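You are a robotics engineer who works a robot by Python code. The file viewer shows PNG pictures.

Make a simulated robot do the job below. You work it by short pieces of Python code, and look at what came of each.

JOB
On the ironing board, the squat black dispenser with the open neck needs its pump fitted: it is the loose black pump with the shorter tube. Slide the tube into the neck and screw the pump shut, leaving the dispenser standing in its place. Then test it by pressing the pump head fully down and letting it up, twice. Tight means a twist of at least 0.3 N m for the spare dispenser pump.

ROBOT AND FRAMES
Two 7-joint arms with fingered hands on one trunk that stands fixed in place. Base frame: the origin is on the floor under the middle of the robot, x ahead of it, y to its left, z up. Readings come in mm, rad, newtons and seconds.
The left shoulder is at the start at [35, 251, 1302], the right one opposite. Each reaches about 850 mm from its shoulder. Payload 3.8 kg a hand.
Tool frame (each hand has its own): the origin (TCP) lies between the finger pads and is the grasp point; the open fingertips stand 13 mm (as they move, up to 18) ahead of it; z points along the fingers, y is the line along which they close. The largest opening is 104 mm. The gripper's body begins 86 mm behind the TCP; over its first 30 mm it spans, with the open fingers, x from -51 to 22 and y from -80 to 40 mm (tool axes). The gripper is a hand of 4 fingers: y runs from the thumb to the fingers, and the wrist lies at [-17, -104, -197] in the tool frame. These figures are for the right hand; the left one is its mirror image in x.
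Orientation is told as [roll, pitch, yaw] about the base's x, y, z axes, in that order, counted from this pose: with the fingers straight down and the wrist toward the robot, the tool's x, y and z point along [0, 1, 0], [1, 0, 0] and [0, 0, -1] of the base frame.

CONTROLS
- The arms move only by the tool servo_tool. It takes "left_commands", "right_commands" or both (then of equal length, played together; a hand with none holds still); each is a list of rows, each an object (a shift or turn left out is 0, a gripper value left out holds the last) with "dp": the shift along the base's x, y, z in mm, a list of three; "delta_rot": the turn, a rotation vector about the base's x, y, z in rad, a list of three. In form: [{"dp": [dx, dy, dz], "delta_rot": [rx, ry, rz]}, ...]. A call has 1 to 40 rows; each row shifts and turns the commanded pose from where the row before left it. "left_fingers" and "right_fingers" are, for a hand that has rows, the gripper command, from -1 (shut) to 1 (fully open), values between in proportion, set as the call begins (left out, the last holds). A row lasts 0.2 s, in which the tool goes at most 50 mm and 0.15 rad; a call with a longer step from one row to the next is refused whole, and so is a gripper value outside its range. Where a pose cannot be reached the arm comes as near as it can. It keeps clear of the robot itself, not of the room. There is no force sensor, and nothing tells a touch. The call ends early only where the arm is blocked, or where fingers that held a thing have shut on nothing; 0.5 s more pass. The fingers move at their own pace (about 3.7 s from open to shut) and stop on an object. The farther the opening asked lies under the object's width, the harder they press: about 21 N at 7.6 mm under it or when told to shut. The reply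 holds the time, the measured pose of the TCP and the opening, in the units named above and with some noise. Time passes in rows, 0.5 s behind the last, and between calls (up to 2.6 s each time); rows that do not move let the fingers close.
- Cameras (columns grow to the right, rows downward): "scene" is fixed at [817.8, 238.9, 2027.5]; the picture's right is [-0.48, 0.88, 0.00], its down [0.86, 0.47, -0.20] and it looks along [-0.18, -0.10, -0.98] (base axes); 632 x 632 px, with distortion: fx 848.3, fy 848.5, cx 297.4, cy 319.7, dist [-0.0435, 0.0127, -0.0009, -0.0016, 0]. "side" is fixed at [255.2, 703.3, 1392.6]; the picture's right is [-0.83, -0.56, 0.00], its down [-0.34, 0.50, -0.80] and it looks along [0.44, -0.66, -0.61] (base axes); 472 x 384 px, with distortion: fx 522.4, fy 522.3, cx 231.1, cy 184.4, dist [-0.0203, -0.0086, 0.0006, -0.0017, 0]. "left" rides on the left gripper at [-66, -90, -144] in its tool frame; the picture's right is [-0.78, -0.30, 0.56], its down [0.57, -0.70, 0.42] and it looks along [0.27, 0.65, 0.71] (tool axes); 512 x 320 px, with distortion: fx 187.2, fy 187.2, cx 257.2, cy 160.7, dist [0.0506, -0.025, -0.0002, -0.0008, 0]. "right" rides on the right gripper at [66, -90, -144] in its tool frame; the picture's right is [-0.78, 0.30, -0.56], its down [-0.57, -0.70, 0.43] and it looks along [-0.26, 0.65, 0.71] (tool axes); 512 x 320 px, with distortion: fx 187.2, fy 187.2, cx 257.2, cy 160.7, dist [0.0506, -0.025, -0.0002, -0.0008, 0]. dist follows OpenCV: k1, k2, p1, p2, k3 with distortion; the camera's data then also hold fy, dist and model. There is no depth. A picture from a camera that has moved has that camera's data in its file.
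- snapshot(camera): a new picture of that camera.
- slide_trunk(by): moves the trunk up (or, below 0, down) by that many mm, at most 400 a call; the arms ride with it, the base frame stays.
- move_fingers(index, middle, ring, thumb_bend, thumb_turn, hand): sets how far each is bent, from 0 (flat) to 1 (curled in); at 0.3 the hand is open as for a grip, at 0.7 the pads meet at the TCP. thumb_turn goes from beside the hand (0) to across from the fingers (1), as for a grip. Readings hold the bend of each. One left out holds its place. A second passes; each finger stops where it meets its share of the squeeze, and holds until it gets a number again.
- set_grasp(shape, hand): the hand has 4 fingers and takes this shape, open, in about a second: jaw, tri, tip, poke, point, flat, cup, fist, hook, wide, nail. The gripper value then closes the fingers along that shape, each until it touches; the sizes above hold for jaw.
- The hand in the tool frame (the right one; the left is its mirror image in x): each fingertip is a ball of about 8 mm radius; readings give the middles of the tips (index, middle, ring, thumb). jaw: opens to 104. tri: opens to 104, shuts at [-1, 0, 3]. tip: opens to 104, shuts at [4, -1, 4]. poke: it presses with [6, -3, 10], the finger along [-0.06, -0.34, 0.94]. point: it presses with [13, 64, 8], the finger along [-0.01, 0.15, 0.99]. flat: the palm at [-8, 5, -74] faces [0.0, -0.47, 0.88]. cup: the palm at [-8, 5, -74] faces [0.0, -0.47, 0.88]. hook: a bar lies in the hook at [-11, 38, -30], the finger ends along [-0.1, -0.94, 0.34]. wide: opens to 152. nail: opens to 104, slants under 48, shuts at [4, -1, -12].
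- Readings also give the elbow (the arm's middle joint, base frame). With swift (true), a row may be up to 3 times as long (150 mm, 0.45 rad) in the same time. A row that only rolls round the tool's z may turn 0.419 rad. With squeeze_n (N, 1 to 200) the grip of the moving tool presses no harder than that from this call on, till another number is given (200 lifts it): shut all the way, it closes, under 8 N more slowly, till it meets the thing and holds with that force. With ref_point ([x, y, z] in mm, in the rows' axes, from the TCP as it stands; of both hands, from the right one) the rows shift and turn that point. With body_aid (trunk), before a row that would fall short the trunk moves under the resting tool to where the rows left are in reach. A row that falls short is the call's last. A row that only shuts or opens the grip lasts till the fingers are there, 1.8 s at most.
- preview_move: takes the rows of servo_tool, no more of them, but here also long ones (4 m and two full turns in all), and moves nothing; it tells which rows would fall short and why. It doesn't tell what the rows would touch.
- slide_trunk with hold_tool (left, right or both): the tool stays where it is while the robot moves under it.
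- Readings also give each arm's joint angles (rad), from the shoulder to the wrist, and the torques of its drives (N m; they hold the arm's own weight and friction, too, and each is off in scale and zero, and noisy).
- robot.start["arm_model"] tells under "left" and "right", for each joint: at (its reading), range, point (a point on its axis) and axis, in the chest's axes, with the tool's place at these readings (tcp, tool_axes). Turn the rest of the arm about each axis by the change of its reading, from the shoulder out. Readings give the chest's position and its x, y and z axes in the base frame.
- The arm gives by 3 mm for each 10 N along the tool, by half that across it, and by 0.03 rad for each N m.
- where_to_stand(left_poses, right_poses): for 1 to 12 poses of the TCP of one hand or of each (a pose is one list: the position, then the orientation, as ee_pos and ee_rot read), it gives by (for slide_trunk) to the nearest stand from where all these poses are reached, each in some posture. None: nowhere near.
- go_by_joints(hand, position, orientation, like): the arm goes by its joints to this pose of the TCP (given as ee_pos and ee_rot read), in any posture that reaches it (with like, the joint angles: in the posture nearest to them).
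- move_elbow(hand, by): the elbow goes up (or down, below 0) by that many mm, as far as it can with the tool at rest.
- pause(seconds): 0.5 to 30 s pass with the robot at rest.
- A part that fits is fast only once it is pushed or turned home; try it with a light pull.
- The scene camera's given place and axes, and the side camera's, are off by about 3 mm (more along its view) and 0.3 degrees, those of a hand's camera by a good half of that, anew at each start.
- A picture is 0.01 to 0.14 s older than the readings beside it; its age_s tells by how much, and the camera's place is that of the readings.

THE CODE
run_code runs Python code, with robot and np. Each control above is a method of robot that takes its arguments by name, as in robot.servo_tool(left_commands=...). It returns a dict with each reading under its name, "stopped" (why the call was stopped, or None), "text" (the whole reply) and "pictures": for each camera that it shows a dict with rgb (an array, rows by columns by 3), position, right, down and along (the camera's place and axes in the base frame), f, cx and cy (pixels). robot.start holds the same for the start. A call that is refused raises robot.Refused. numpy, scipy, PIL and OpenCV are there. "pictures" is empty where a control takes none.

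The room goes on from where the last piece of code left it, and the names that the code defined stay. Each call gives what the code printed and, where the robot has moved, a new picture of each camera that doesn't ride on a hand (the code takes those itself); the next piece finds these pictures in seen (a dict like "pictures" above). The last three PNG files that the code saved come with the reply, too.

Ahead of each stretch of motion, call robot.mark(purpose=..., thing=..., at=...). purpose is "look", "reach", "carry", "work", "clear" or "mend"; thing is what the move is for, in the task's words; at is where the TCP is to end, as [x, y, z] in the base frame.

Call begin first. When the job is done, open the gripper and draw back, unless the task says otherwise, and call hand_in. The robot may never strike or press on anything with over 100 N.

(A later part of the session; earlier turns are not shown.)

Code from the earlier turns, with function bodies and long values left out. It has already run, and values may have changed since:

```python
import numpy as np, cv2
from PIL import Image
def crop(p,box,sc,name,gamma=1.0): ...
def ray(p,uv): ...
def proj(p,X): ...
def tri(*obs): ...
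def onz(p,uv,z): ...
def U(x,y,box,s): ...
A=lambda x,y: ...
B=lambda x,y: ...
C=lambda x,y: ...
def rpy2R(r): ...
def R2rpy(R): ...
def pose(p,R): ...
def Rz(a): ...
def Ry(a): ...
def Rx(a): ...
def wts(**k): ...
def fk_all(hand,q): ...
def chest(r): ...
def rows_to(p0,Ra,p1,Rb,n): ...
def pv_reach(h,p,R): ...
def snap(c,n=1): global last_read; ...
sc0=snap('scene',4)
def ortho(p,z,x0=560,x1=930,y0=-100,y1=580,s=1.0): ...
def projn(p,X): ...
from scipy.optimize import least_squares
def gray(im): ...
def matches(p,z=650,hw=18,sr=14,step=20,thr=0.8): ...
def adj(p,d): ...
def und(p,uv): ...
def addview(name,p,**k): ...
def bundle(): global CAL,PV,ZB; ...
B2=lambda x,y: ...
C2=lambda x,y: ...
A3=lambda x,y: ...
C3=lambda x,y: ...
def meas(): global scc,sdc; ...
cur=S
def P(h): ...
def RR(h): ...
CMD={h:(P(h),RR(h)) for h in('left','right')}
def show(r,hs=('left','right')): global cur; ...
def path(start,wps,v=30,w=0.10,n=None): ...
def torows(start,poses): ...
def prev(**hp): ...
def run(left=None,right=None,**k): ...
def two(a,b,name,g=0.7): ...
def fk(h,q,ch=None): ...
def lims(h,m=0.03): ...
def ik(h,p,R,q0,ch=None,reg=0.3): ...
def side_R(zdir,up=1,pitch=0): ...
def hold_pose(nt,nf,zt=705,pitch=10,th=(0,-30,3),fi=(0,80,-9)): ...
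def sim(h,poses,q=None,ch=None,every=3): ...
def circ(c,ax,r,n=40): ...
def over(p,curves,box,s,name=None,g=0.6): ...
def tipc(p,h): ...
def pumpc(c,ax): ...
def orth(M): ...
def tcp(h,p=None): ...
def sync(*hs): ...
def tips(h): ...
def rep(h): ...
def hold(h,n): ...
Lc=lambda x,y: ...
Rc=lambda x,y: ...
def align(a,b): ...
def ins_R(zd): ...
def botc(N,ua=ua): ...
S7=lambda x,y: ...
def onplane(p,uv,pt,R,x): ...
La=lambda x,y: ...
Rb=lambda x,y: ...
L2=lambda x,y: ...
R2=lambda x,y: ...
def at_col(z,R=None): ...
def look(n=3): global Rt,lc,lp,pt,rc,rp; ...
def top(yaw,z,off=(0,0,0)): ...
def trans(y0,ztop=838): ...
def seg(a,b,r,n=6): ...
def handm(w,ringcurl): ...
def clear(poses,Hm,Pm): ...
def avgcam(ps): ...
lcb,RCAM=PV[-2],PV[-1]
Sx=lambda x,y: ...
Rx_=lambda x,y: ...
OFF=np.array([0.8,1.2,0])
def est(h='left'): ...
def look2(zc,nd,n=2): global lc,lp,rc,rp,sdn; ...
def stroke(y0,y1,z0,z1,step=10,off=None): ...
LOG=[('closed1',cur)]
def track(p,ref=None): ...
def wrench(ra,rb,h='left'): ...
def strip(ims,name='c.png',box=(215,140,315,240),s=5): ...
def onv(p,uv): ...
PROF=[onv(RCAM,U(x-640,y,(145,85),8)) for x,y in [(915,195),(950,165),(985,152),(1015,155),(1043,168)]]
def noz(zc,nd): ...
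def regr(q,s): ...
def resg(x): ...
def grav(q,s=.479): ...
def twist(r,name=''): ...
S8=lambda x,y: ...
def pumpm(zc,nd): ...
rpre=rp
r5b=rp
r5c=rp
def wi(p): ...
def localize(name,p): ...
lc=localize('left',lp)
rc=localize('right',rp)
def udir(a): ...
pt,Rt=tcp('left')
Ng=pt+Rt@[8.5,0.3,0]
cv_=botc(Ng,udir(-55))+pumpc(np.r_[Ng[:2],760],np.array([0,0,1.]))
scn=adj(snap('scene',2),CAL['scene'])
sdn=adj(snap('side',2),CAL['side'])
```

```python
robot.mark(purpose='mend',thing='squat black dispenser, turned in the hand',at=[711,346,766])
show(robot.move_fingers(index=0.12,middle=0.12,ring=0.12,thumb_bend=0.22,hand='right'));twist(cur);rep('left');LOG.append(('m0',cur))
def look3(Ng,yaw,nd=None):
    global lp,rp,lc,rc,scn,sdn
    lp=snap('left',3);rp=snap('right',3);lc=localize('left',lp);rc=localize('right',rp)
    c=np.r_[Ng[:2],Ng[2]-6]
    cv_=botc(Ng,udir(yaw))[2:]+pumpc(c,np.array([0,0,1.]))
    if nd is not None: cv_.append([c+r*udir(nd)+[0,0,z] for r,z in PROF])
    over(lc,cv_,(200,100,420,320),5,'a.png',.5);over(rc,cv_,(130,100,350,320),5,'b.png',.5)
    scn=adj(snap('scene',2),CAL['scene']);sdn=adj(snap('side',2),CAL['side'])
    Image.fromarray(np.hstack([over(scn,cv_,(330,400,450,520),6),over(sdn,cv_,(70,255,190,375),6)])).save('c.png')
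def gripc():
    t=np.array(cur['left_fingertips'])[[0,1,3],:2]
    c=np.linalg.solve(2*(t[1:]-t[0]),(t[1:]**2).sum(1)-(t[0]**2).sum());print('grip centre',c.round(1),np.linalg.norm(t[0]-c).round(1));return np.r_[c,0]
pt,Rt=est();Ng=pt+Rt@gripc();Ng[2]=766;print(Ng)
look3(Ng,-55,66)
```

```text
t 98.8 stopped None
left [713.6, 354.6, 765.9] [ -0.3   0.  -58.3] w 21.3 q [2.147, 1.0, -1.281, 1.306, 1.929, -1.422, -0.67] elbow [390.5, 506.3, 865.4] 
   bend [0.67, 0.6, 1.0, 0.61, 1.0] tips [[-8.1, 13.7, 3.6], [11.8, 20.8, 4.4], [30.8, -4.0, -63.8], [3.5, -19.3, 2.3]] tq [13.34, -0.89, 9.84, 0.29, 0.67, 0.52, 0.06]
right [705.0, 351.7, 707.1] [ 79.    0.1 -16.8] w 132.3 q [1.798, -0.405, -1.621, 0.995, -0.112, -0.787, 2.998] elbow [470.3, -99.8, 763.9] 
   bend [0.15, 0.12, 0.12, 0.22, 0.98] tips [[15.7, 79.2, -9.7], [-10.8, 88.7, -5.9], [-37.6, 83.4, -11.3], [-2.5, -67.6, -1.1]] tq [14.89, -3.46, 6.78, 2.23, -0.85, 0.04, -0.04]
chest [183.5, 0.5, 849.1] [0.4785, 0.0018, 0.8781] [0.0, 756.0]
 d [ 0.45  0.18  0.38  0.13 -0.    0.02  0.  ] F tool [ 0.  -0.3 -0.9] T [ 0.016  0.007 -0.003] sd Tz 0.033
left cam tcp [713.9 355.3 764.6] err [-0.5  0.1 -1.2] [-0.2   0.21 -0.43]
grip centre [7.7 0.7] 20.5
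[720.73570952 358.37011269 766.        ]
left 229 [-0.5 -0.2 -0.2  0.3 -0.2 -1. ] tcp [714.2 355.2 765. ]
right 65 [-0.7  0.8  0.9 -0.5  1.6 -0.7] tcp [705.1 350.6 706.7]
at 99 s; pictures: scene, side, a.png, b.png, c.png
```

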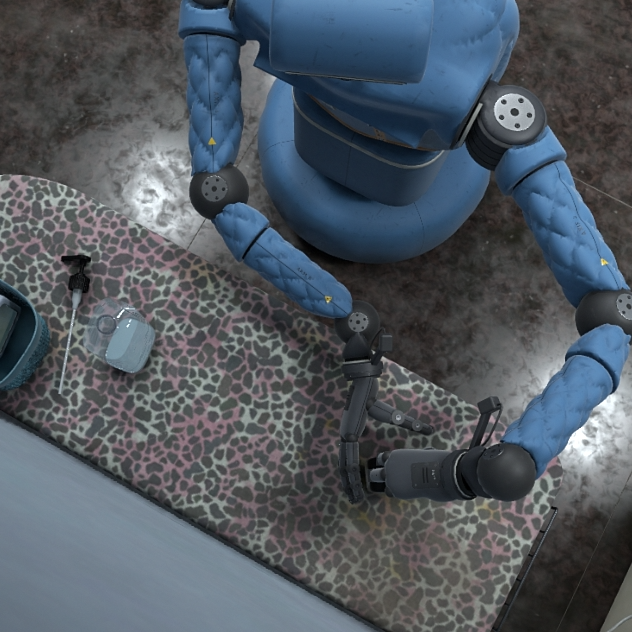

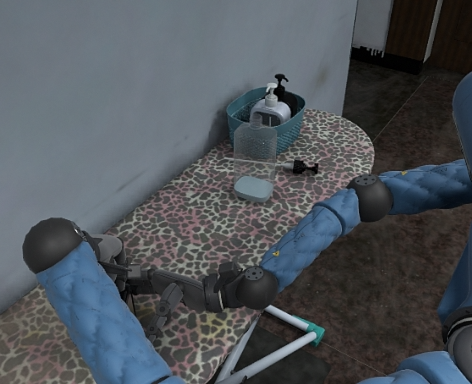

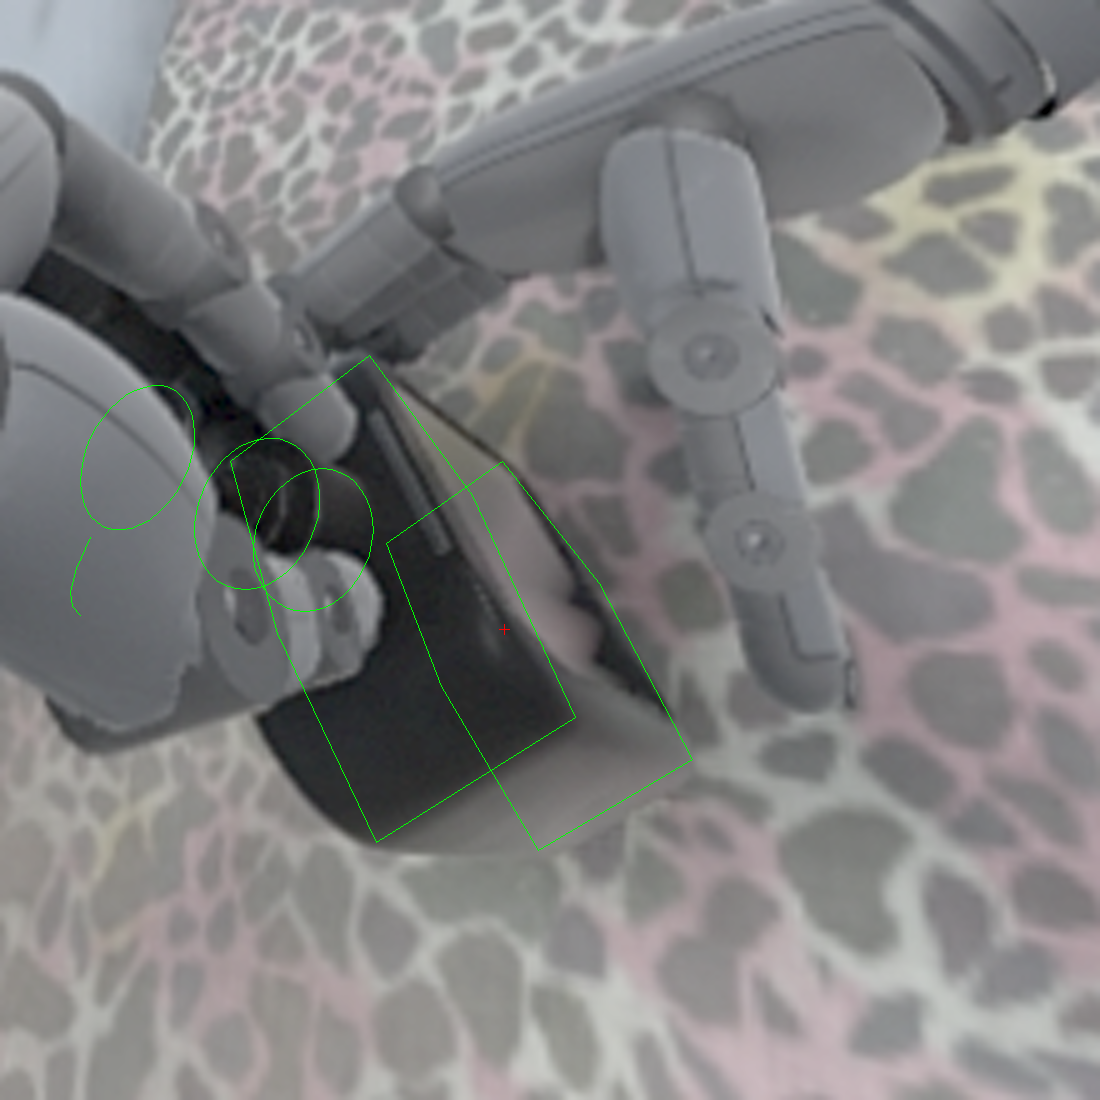

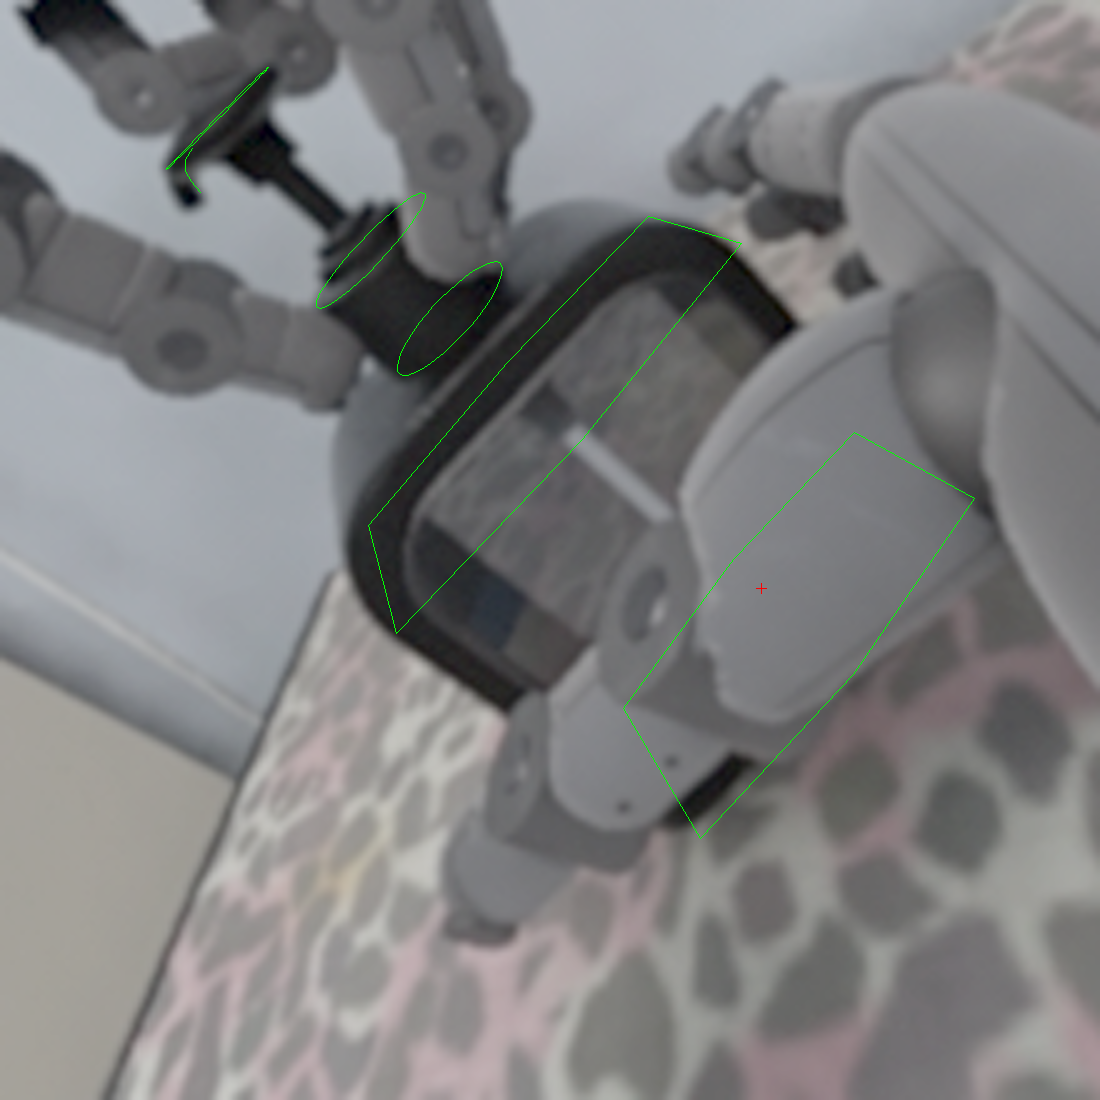

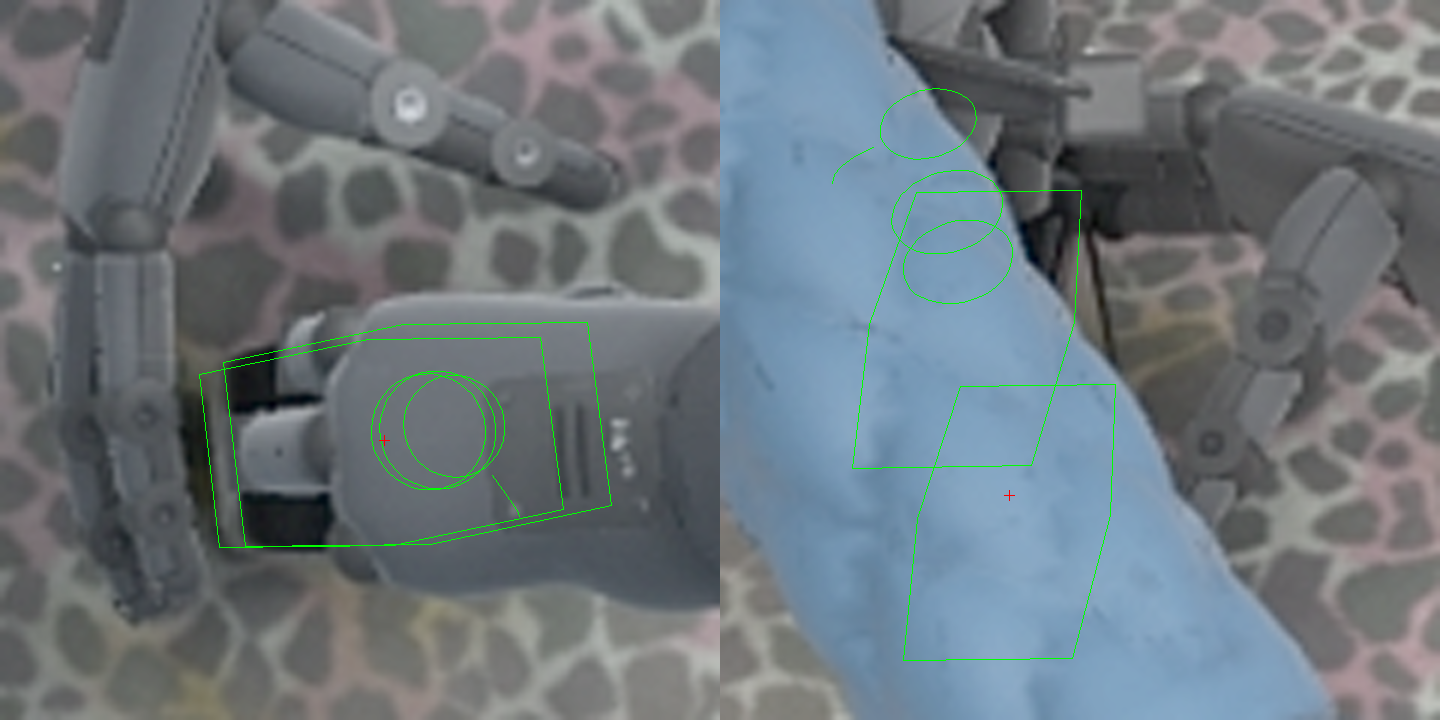

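```python
NT=np.array([712.5,346.,766.]);YT=-22
def outl_(Nn,yaw,z=715):
    u=udir(yaw);n=udir(yaw+90)
    return np.array([np.r_[Nn[:2],z]+a*u+b*n for a,b in [(-46.5,-20),(-43,-23.5),(0,-27.5),(43,-23.5),(46.5,-20),(46.5,20),(43,23.5),(0,27.5),(-43,23.5),(-46.5,20),(-46.5,-20)]])
over(scn,[outl_(Ng+(NT-Ng)*f,-53+(YT+53)*f) for f in (.33,.66,1)],(330,395,450,515),8,'a.png')
```

```text
at 99 s; pictures: a.png
```

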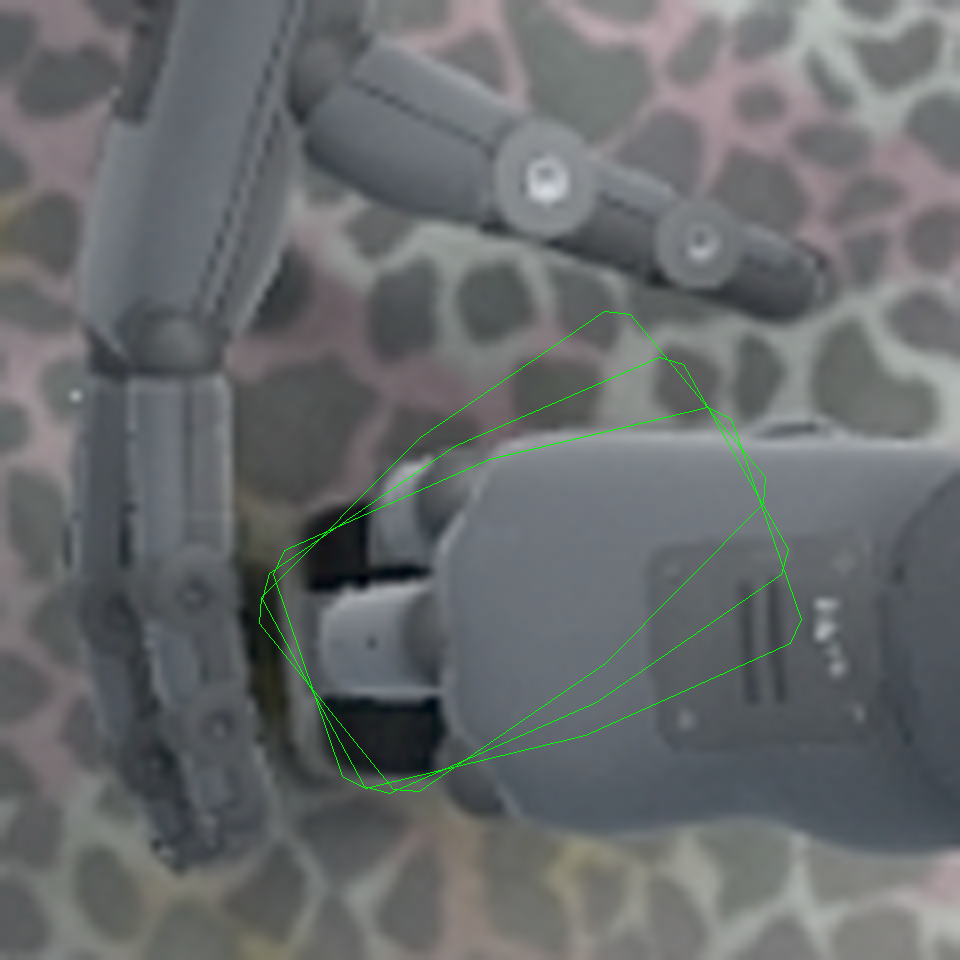

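```python
NT=np.array([711.,346.5,766.])
p0,Rs=CMD['left'];g=np.array([7.7,0.7,0]);c0=p0+Rs@g
def carry(f,dz):
    R=Rz(31*f)@Rs;c=c0+np.r_[(NT-Ng)[:2]*f,dz];return (c-R@g,R)
pl=[carry(f,dz) for f,dz in [(0,1.5),(.04,3),(.15,3.3),(.32,3.3),(.5,3.3),(.68,3.3),(.85,3.3),(.96,2.8),(1,1.4),(1,0)]]
run(left=pl);rep('left');twist(cur);LOG.append(('m1',cur))
pt,Rt=est();Ng=pt+Rt@gripc();Ng[2]=766;print(Ng)
look3(Ng,-22,102)
```

```text
t 101.1 stopped None
left [707.7, 341.1, 767.8] [ -0.1   0.  -27.4] w 20.3 q [2.217, 1.11, -1.375, 1.649, 1.613, -1.246, 0.082] elbow [360.2, 525.4, 873.7] 
   bend [0.67, 0.6, 1.0, 0.61, 1.0] tips [[-8.2, 13.9, 2.5], [11.8, 20.8, 4.4], [30.8, -4.0, -63.8], [0.4, -18.1, 1.7]] tq [11.75, -1.16, 11.14, -0.02, 0.17, 0.69, 0.04]
chest [183.5, 3.1, 847.7] [0.4796, 0.0019, 0.8775] [0.0, 756.0]
  * left joints allow a turn about the tool's z of [1.571, -2.793]
left err [0.3 0.8 2. ] [-0.1   0.05 -0.39]
left cam tcp [708.9 339.8 765.7] err [ 1.5 -0.5 -0.1] [-0.16 -0.09 -0.51]
 d [ 0.15  0.55  1.07  0.44  0.15 -0.02 -0.02] F tool [-0.5 -1.4 -1.6] T [-0.044  0.003  0.041] sd Tz 0.034
grip centre [7.5 1. ] 20.3
[712.60140181 346.60822768 766.        ]
left 205 [ 0.6  1.  -0.9 -1.1  1.2 -0.6] tcp [707.3 340.4 765.4]
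right 66 [-0.7  0.7  0.9 -0.5  1.5 -0.7] tcp [705.3 350.4 706.5]
at 101 s; pictures: scene, side, a.png, b.png, c.png
```

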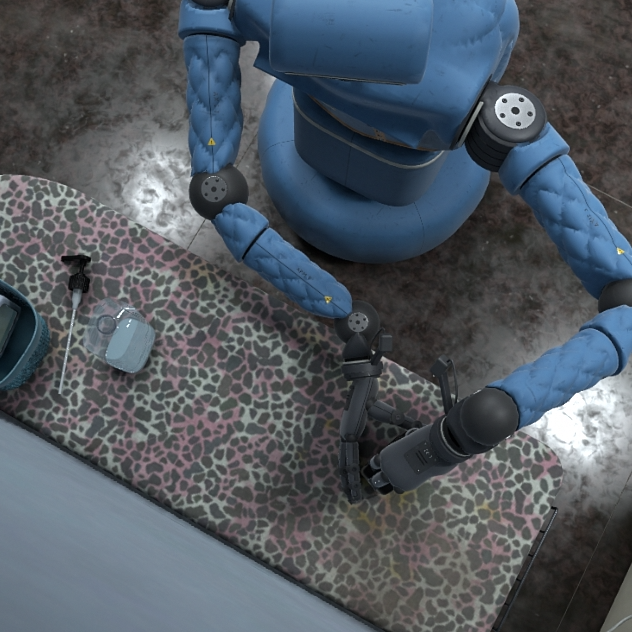

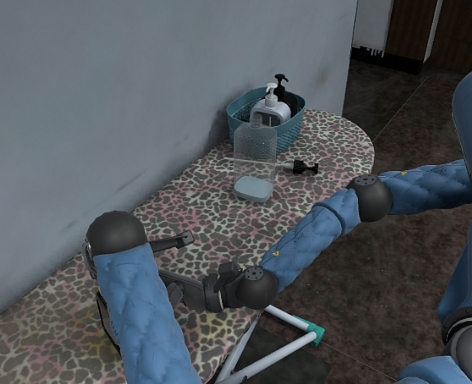

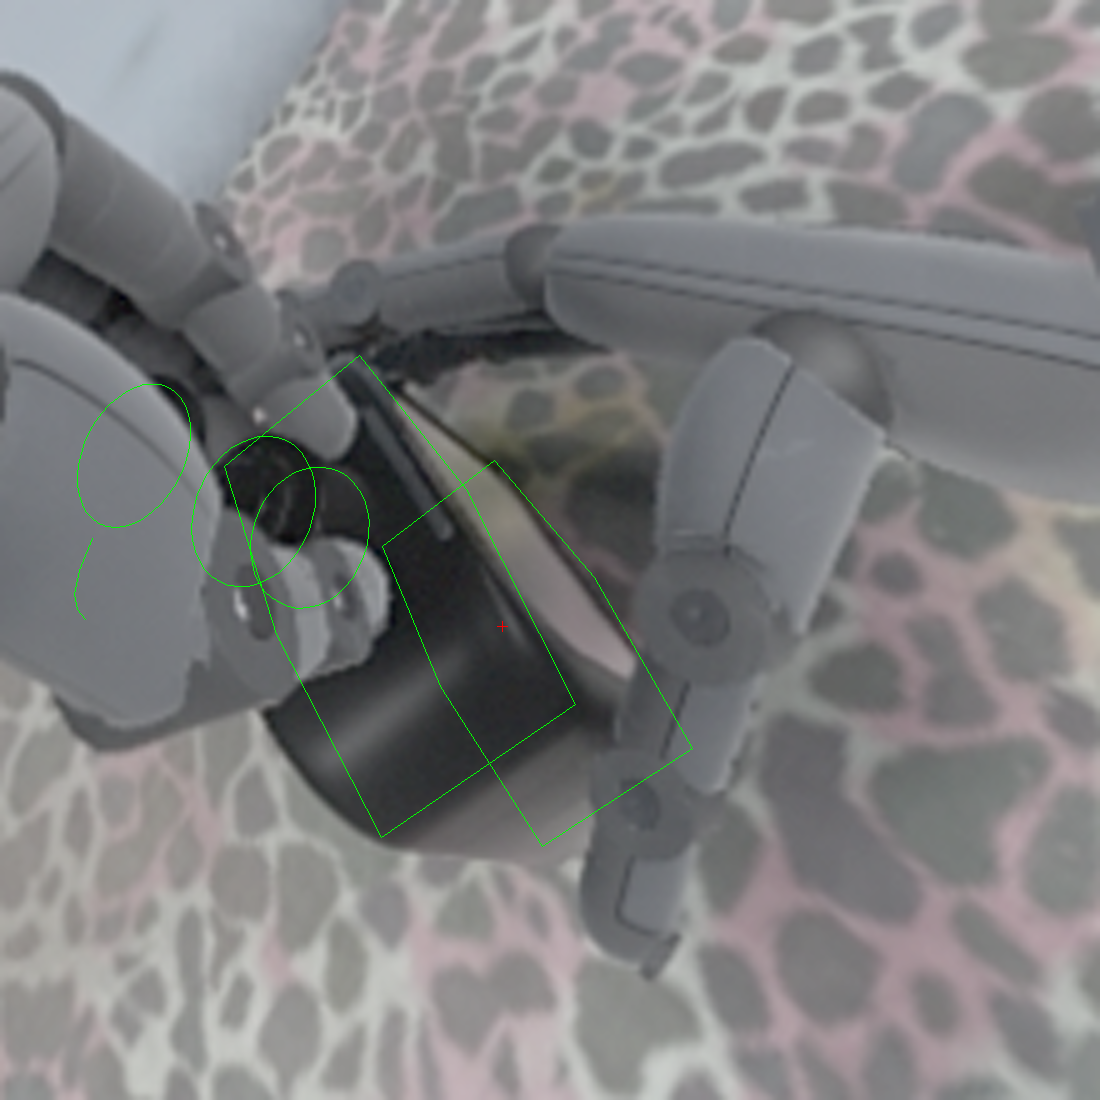

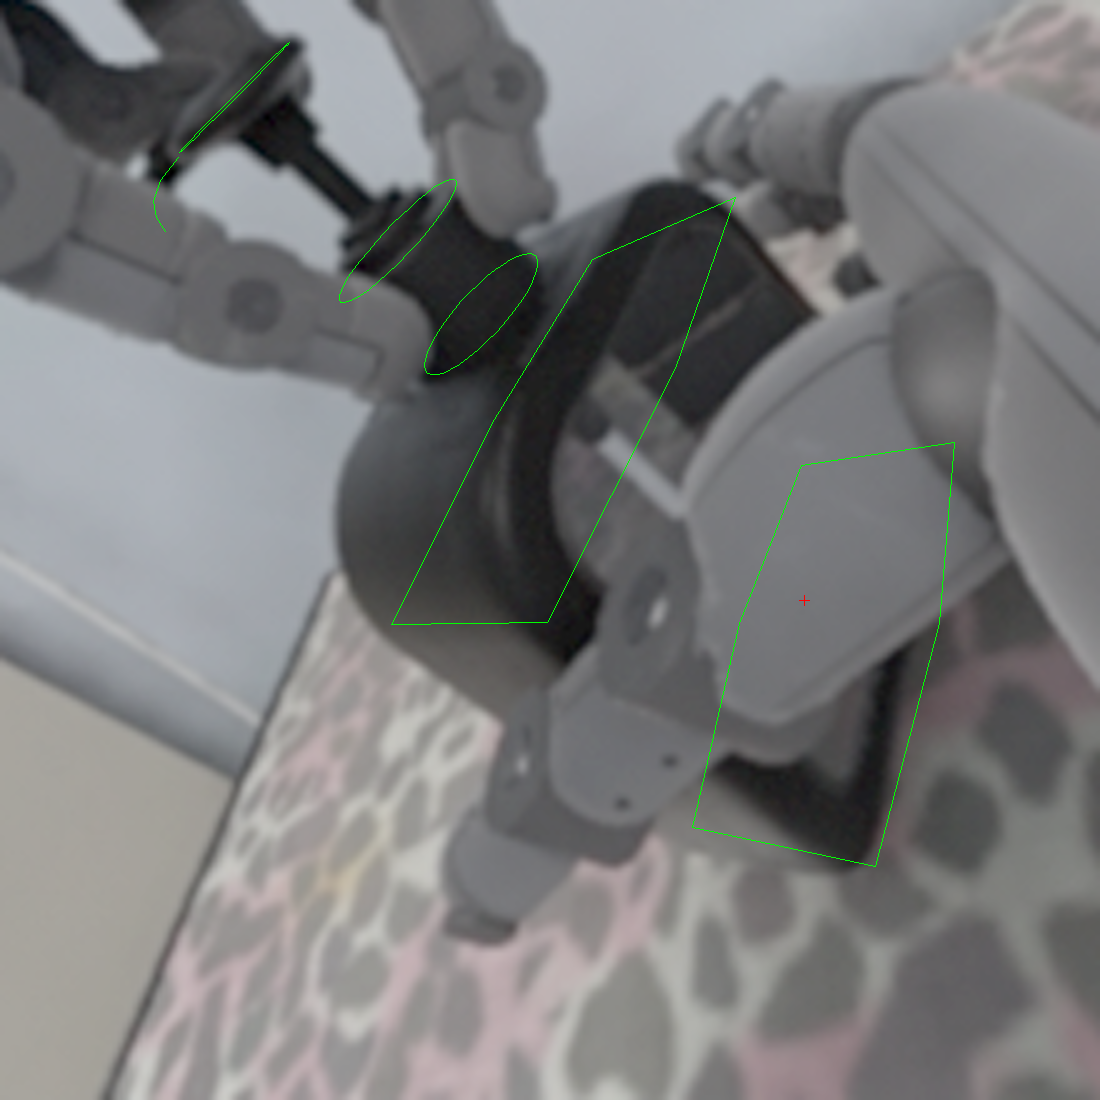

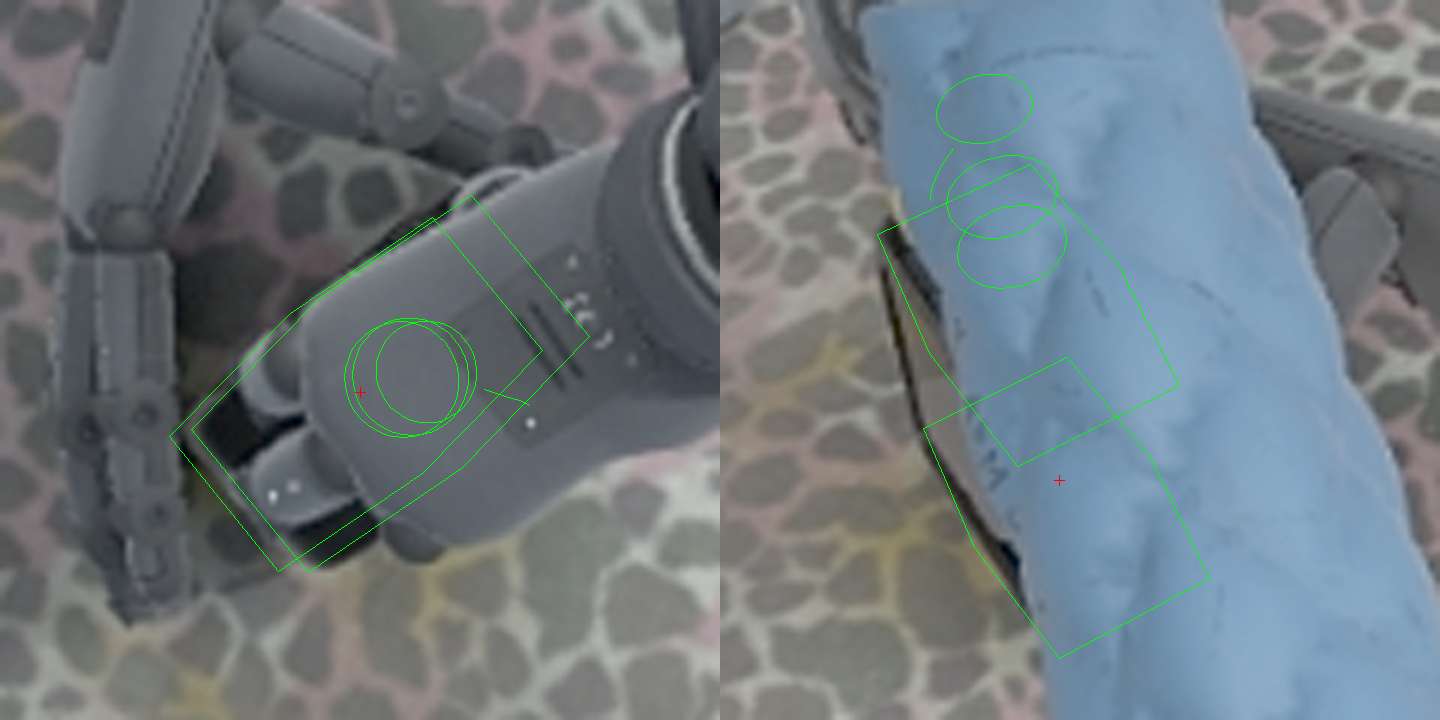

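```python
N=np.array([710.5,346.8,766.])
pl=hold('left',4)+path(CMD['left'],[top(-11,766.5,OFF)],w=.08)
run(left=pl,left_fingers=-0.1);rep('left');twist(cur)
show(robot.move_fingers(index=0.38,middle=0.38,ring=0.38,thumb_bend=0.5,hand='right'));twist(cur);LOG.append(('pre6',cur))
look3(N,-21,104)
```

```text
t 104.5 stopped None
left [707.5, 347.3, 767.7] [  0.    0.2 -10.9] w 47.0 q [2.238, 1.114, -1.396, 1.733, 1.422, -1.299, 0.45] elbow [360.1, 527.7, 874.6] 
   bend [0.52, 0.52, 0.95, 0.52, 1.0] tips [[-10.5, 31.2, 4.5], [11.5, 31.2, 4.0], [30.5, -6.9, -54.1], [0.2, -31.1, 2.9]] tq [11.84, -2.26, 10.26, -0.18, -0.41, 0.49, 0.06]
chest [183.5, 3.0, 847.7] [0.4795, 0.0017, 0.8775] [0.0, 756.0]
  * left joints allow a turn about the tool's z of [1.745, -2.618]
left err [-1.7  1.1  1.2] [0.03 0.17 0.06]
left cam tcp [707.5 346.6 764.7] err [-1.6  0.4 -1.8] [-0.02  0.27  0.03]
 d [ 0.41 -0.38  0.2   0.4  -0.09 -0.17  0.  ] F tool [ 0.1 -0.8 -0.6] T [ 0.008  0.042 -0.041] sd Tz 0.034
t 105.9 stopped None
left [707.4, 347.0, 767.7] [  0.    0.2 -11. ] w 47.0 q [2.238, 1.114, -1.396, 1.733, 1.424, -1.299, 0.449] elbow [360.1, 527.7, 874.6] 
   bend [0.52, 0.52, 0.95, 0.52, 1.0] tips [[-10.5, 31.2, 4.5], [11.5, 31.2, 4.0], [30.5, -6.9, -54.1], [0.2, -31.1, 2.9]] tq [11.55, -1.79, 10.56, -0.27, -0.33, 0.55, 0.06]
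right [705.3, 351.4, 707.3] [ 79.    0.1 -16.8] w 98.9 q [1.799, -0.403, -1.62, 0.997, -0.11, -0.789, 2.997] elbow [471.5, -98.7, 764.9] 
   bend [0.37, 0.33, 0.35, 0.4, 0.98] tips [[12.5, 52.2, 3.0], [-11.5, 55.6, 6.4], [-33.7, 52.5, 1.7], [-1.1, -62.8, -0.3]] tq [14.52, -4.7, 6.36, 2.27, -0.68, 0.19, -0.08]
chest [183.4, 3.0, 847.7] [0.4794, 0.0017, 0.8776] [0.0, 756.0]
 d [ 0.12  0.09  0.5   0.31 -0.01 -0.11  0.  ] F tool [ 0.  -1.  -0.8] T [-0.013  0.017 -0.023] sd Tz 0.034
left 159 [-0.5 -1.  -0.3  0.4 -1.7  0.1] tcp [708.2 346.2 765.8]
right 64 [-0.6  0.8  0.9 -0.5  1.1 -0.7] tcp [705.4 350.2 706.8]
at 106 s; pictures: scene, side, a.png, b.png, c.png
```

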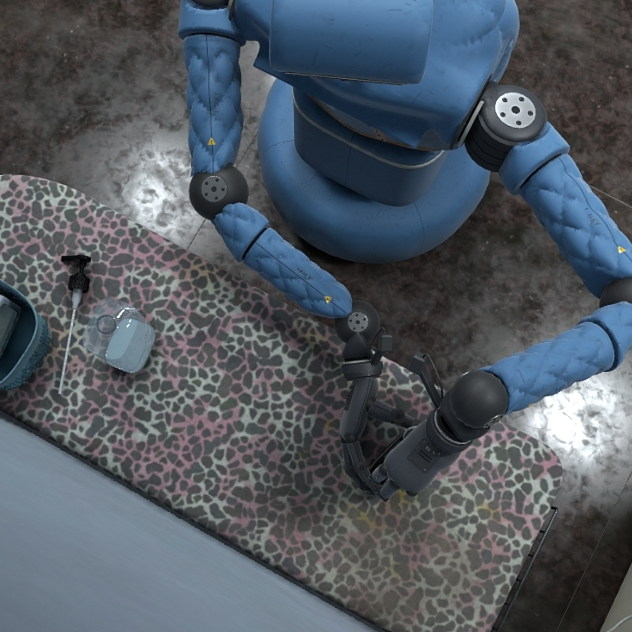

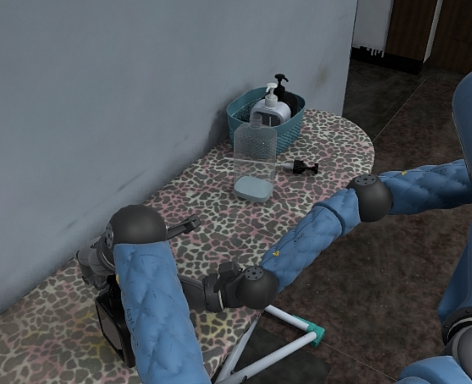

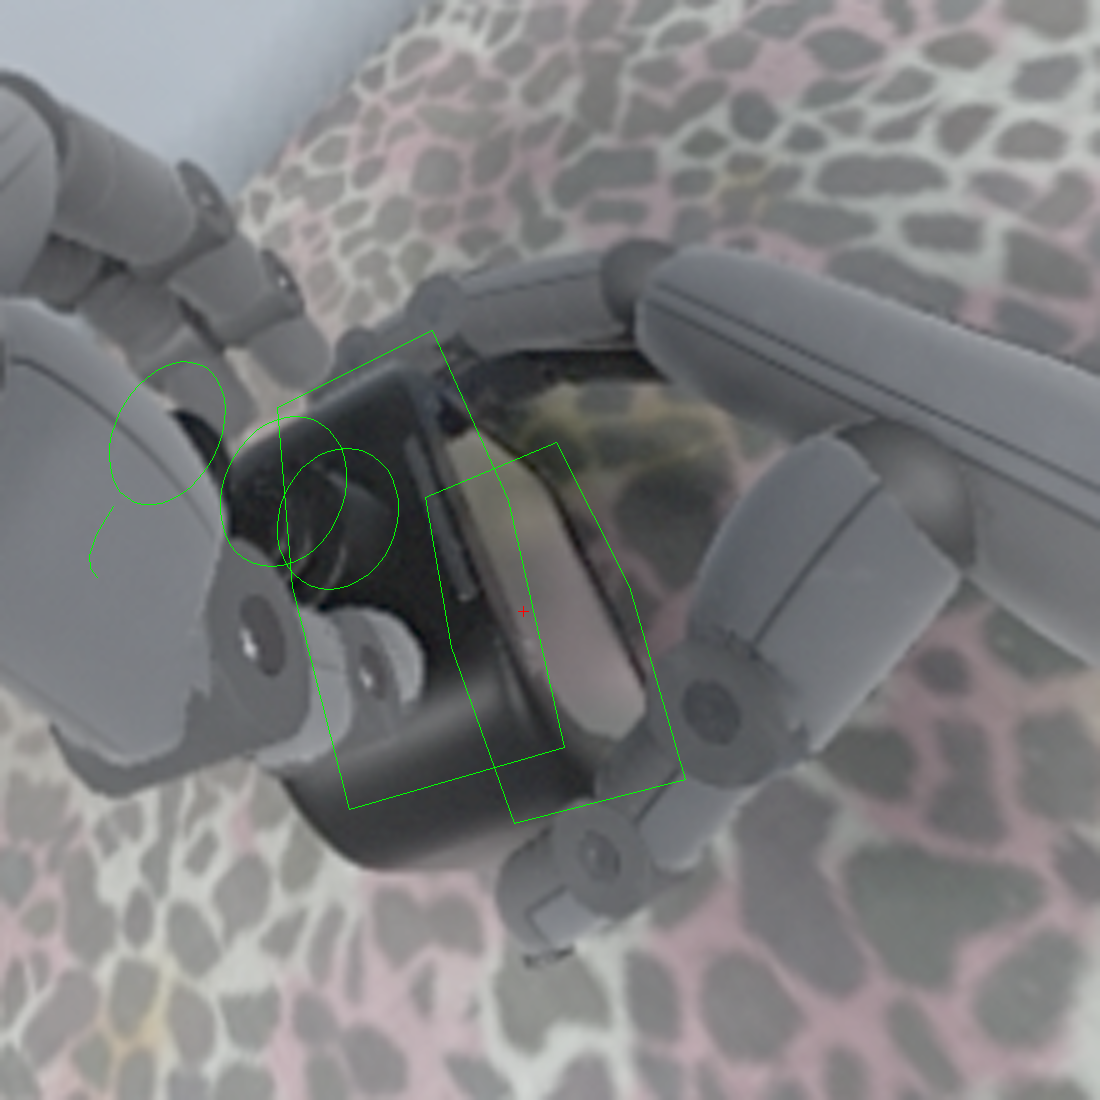

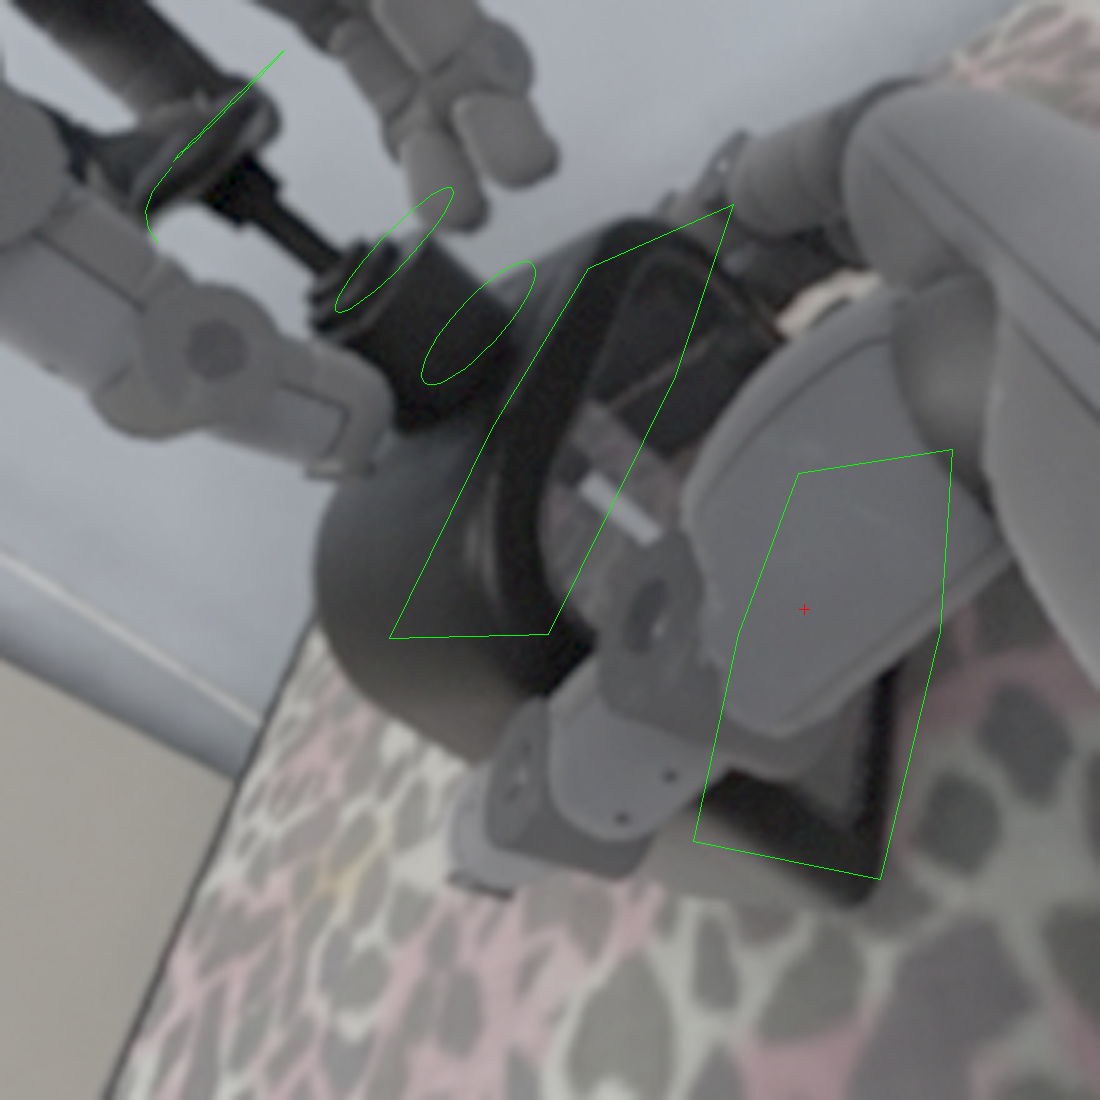

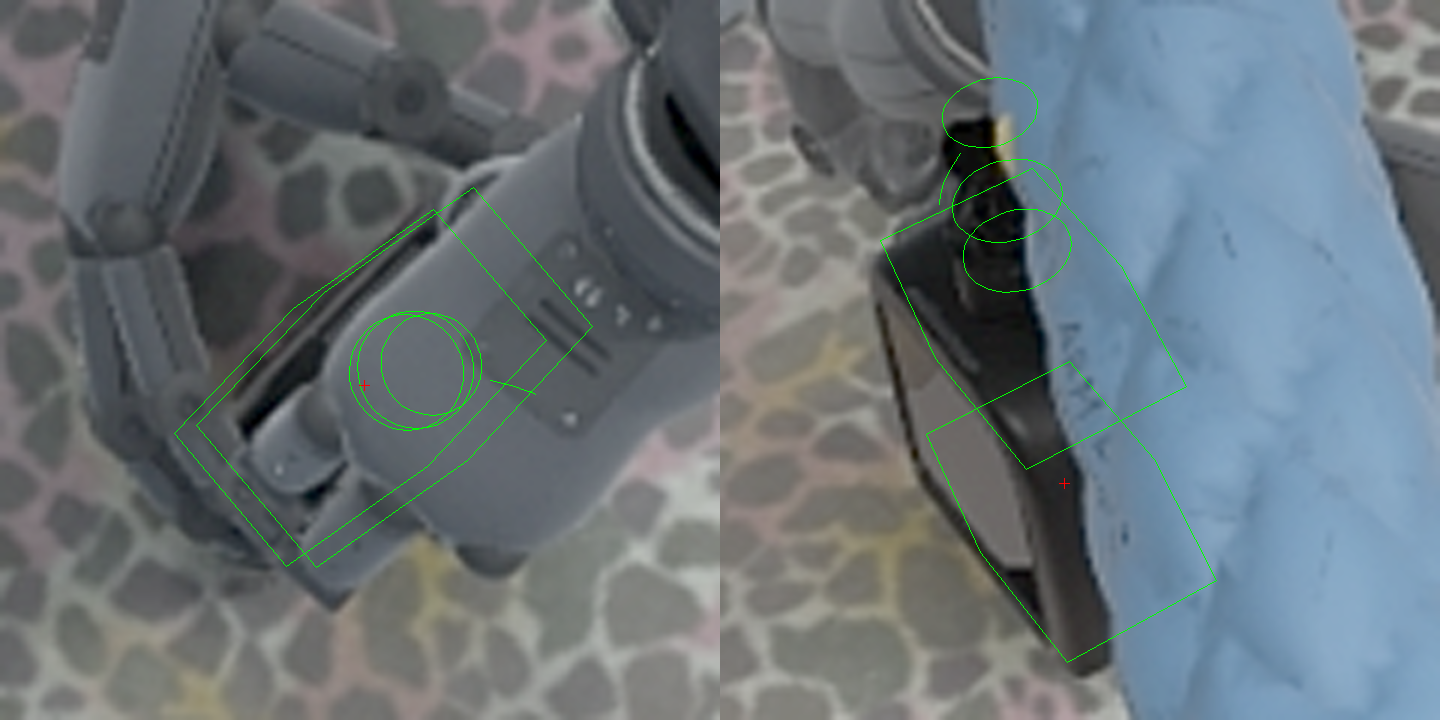

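```python
A5=lambda x,y:U(x,y,(200,100),5);B5=lambda x,y:U(x,y,(130,100),5)
N3=np.array([704.,354.,766.])
cv_=botc(N3,udir(-20))[2:]+pumpc(N3-[0,0,6],np.array([0,0,1.]))+tipc(lc,'right')
Image.fromarray(np.hstack([over(lc,cv_,(225,160,345,300),6,g=.4),over(sdn,cv_,(85,265,155,370),8,g=.45)])).save('a.png')
over(rc,cv_,(140,110,330,300),6,'b.png',.45)
```

```text
at 106 s; pictures: a.png, b.png
```

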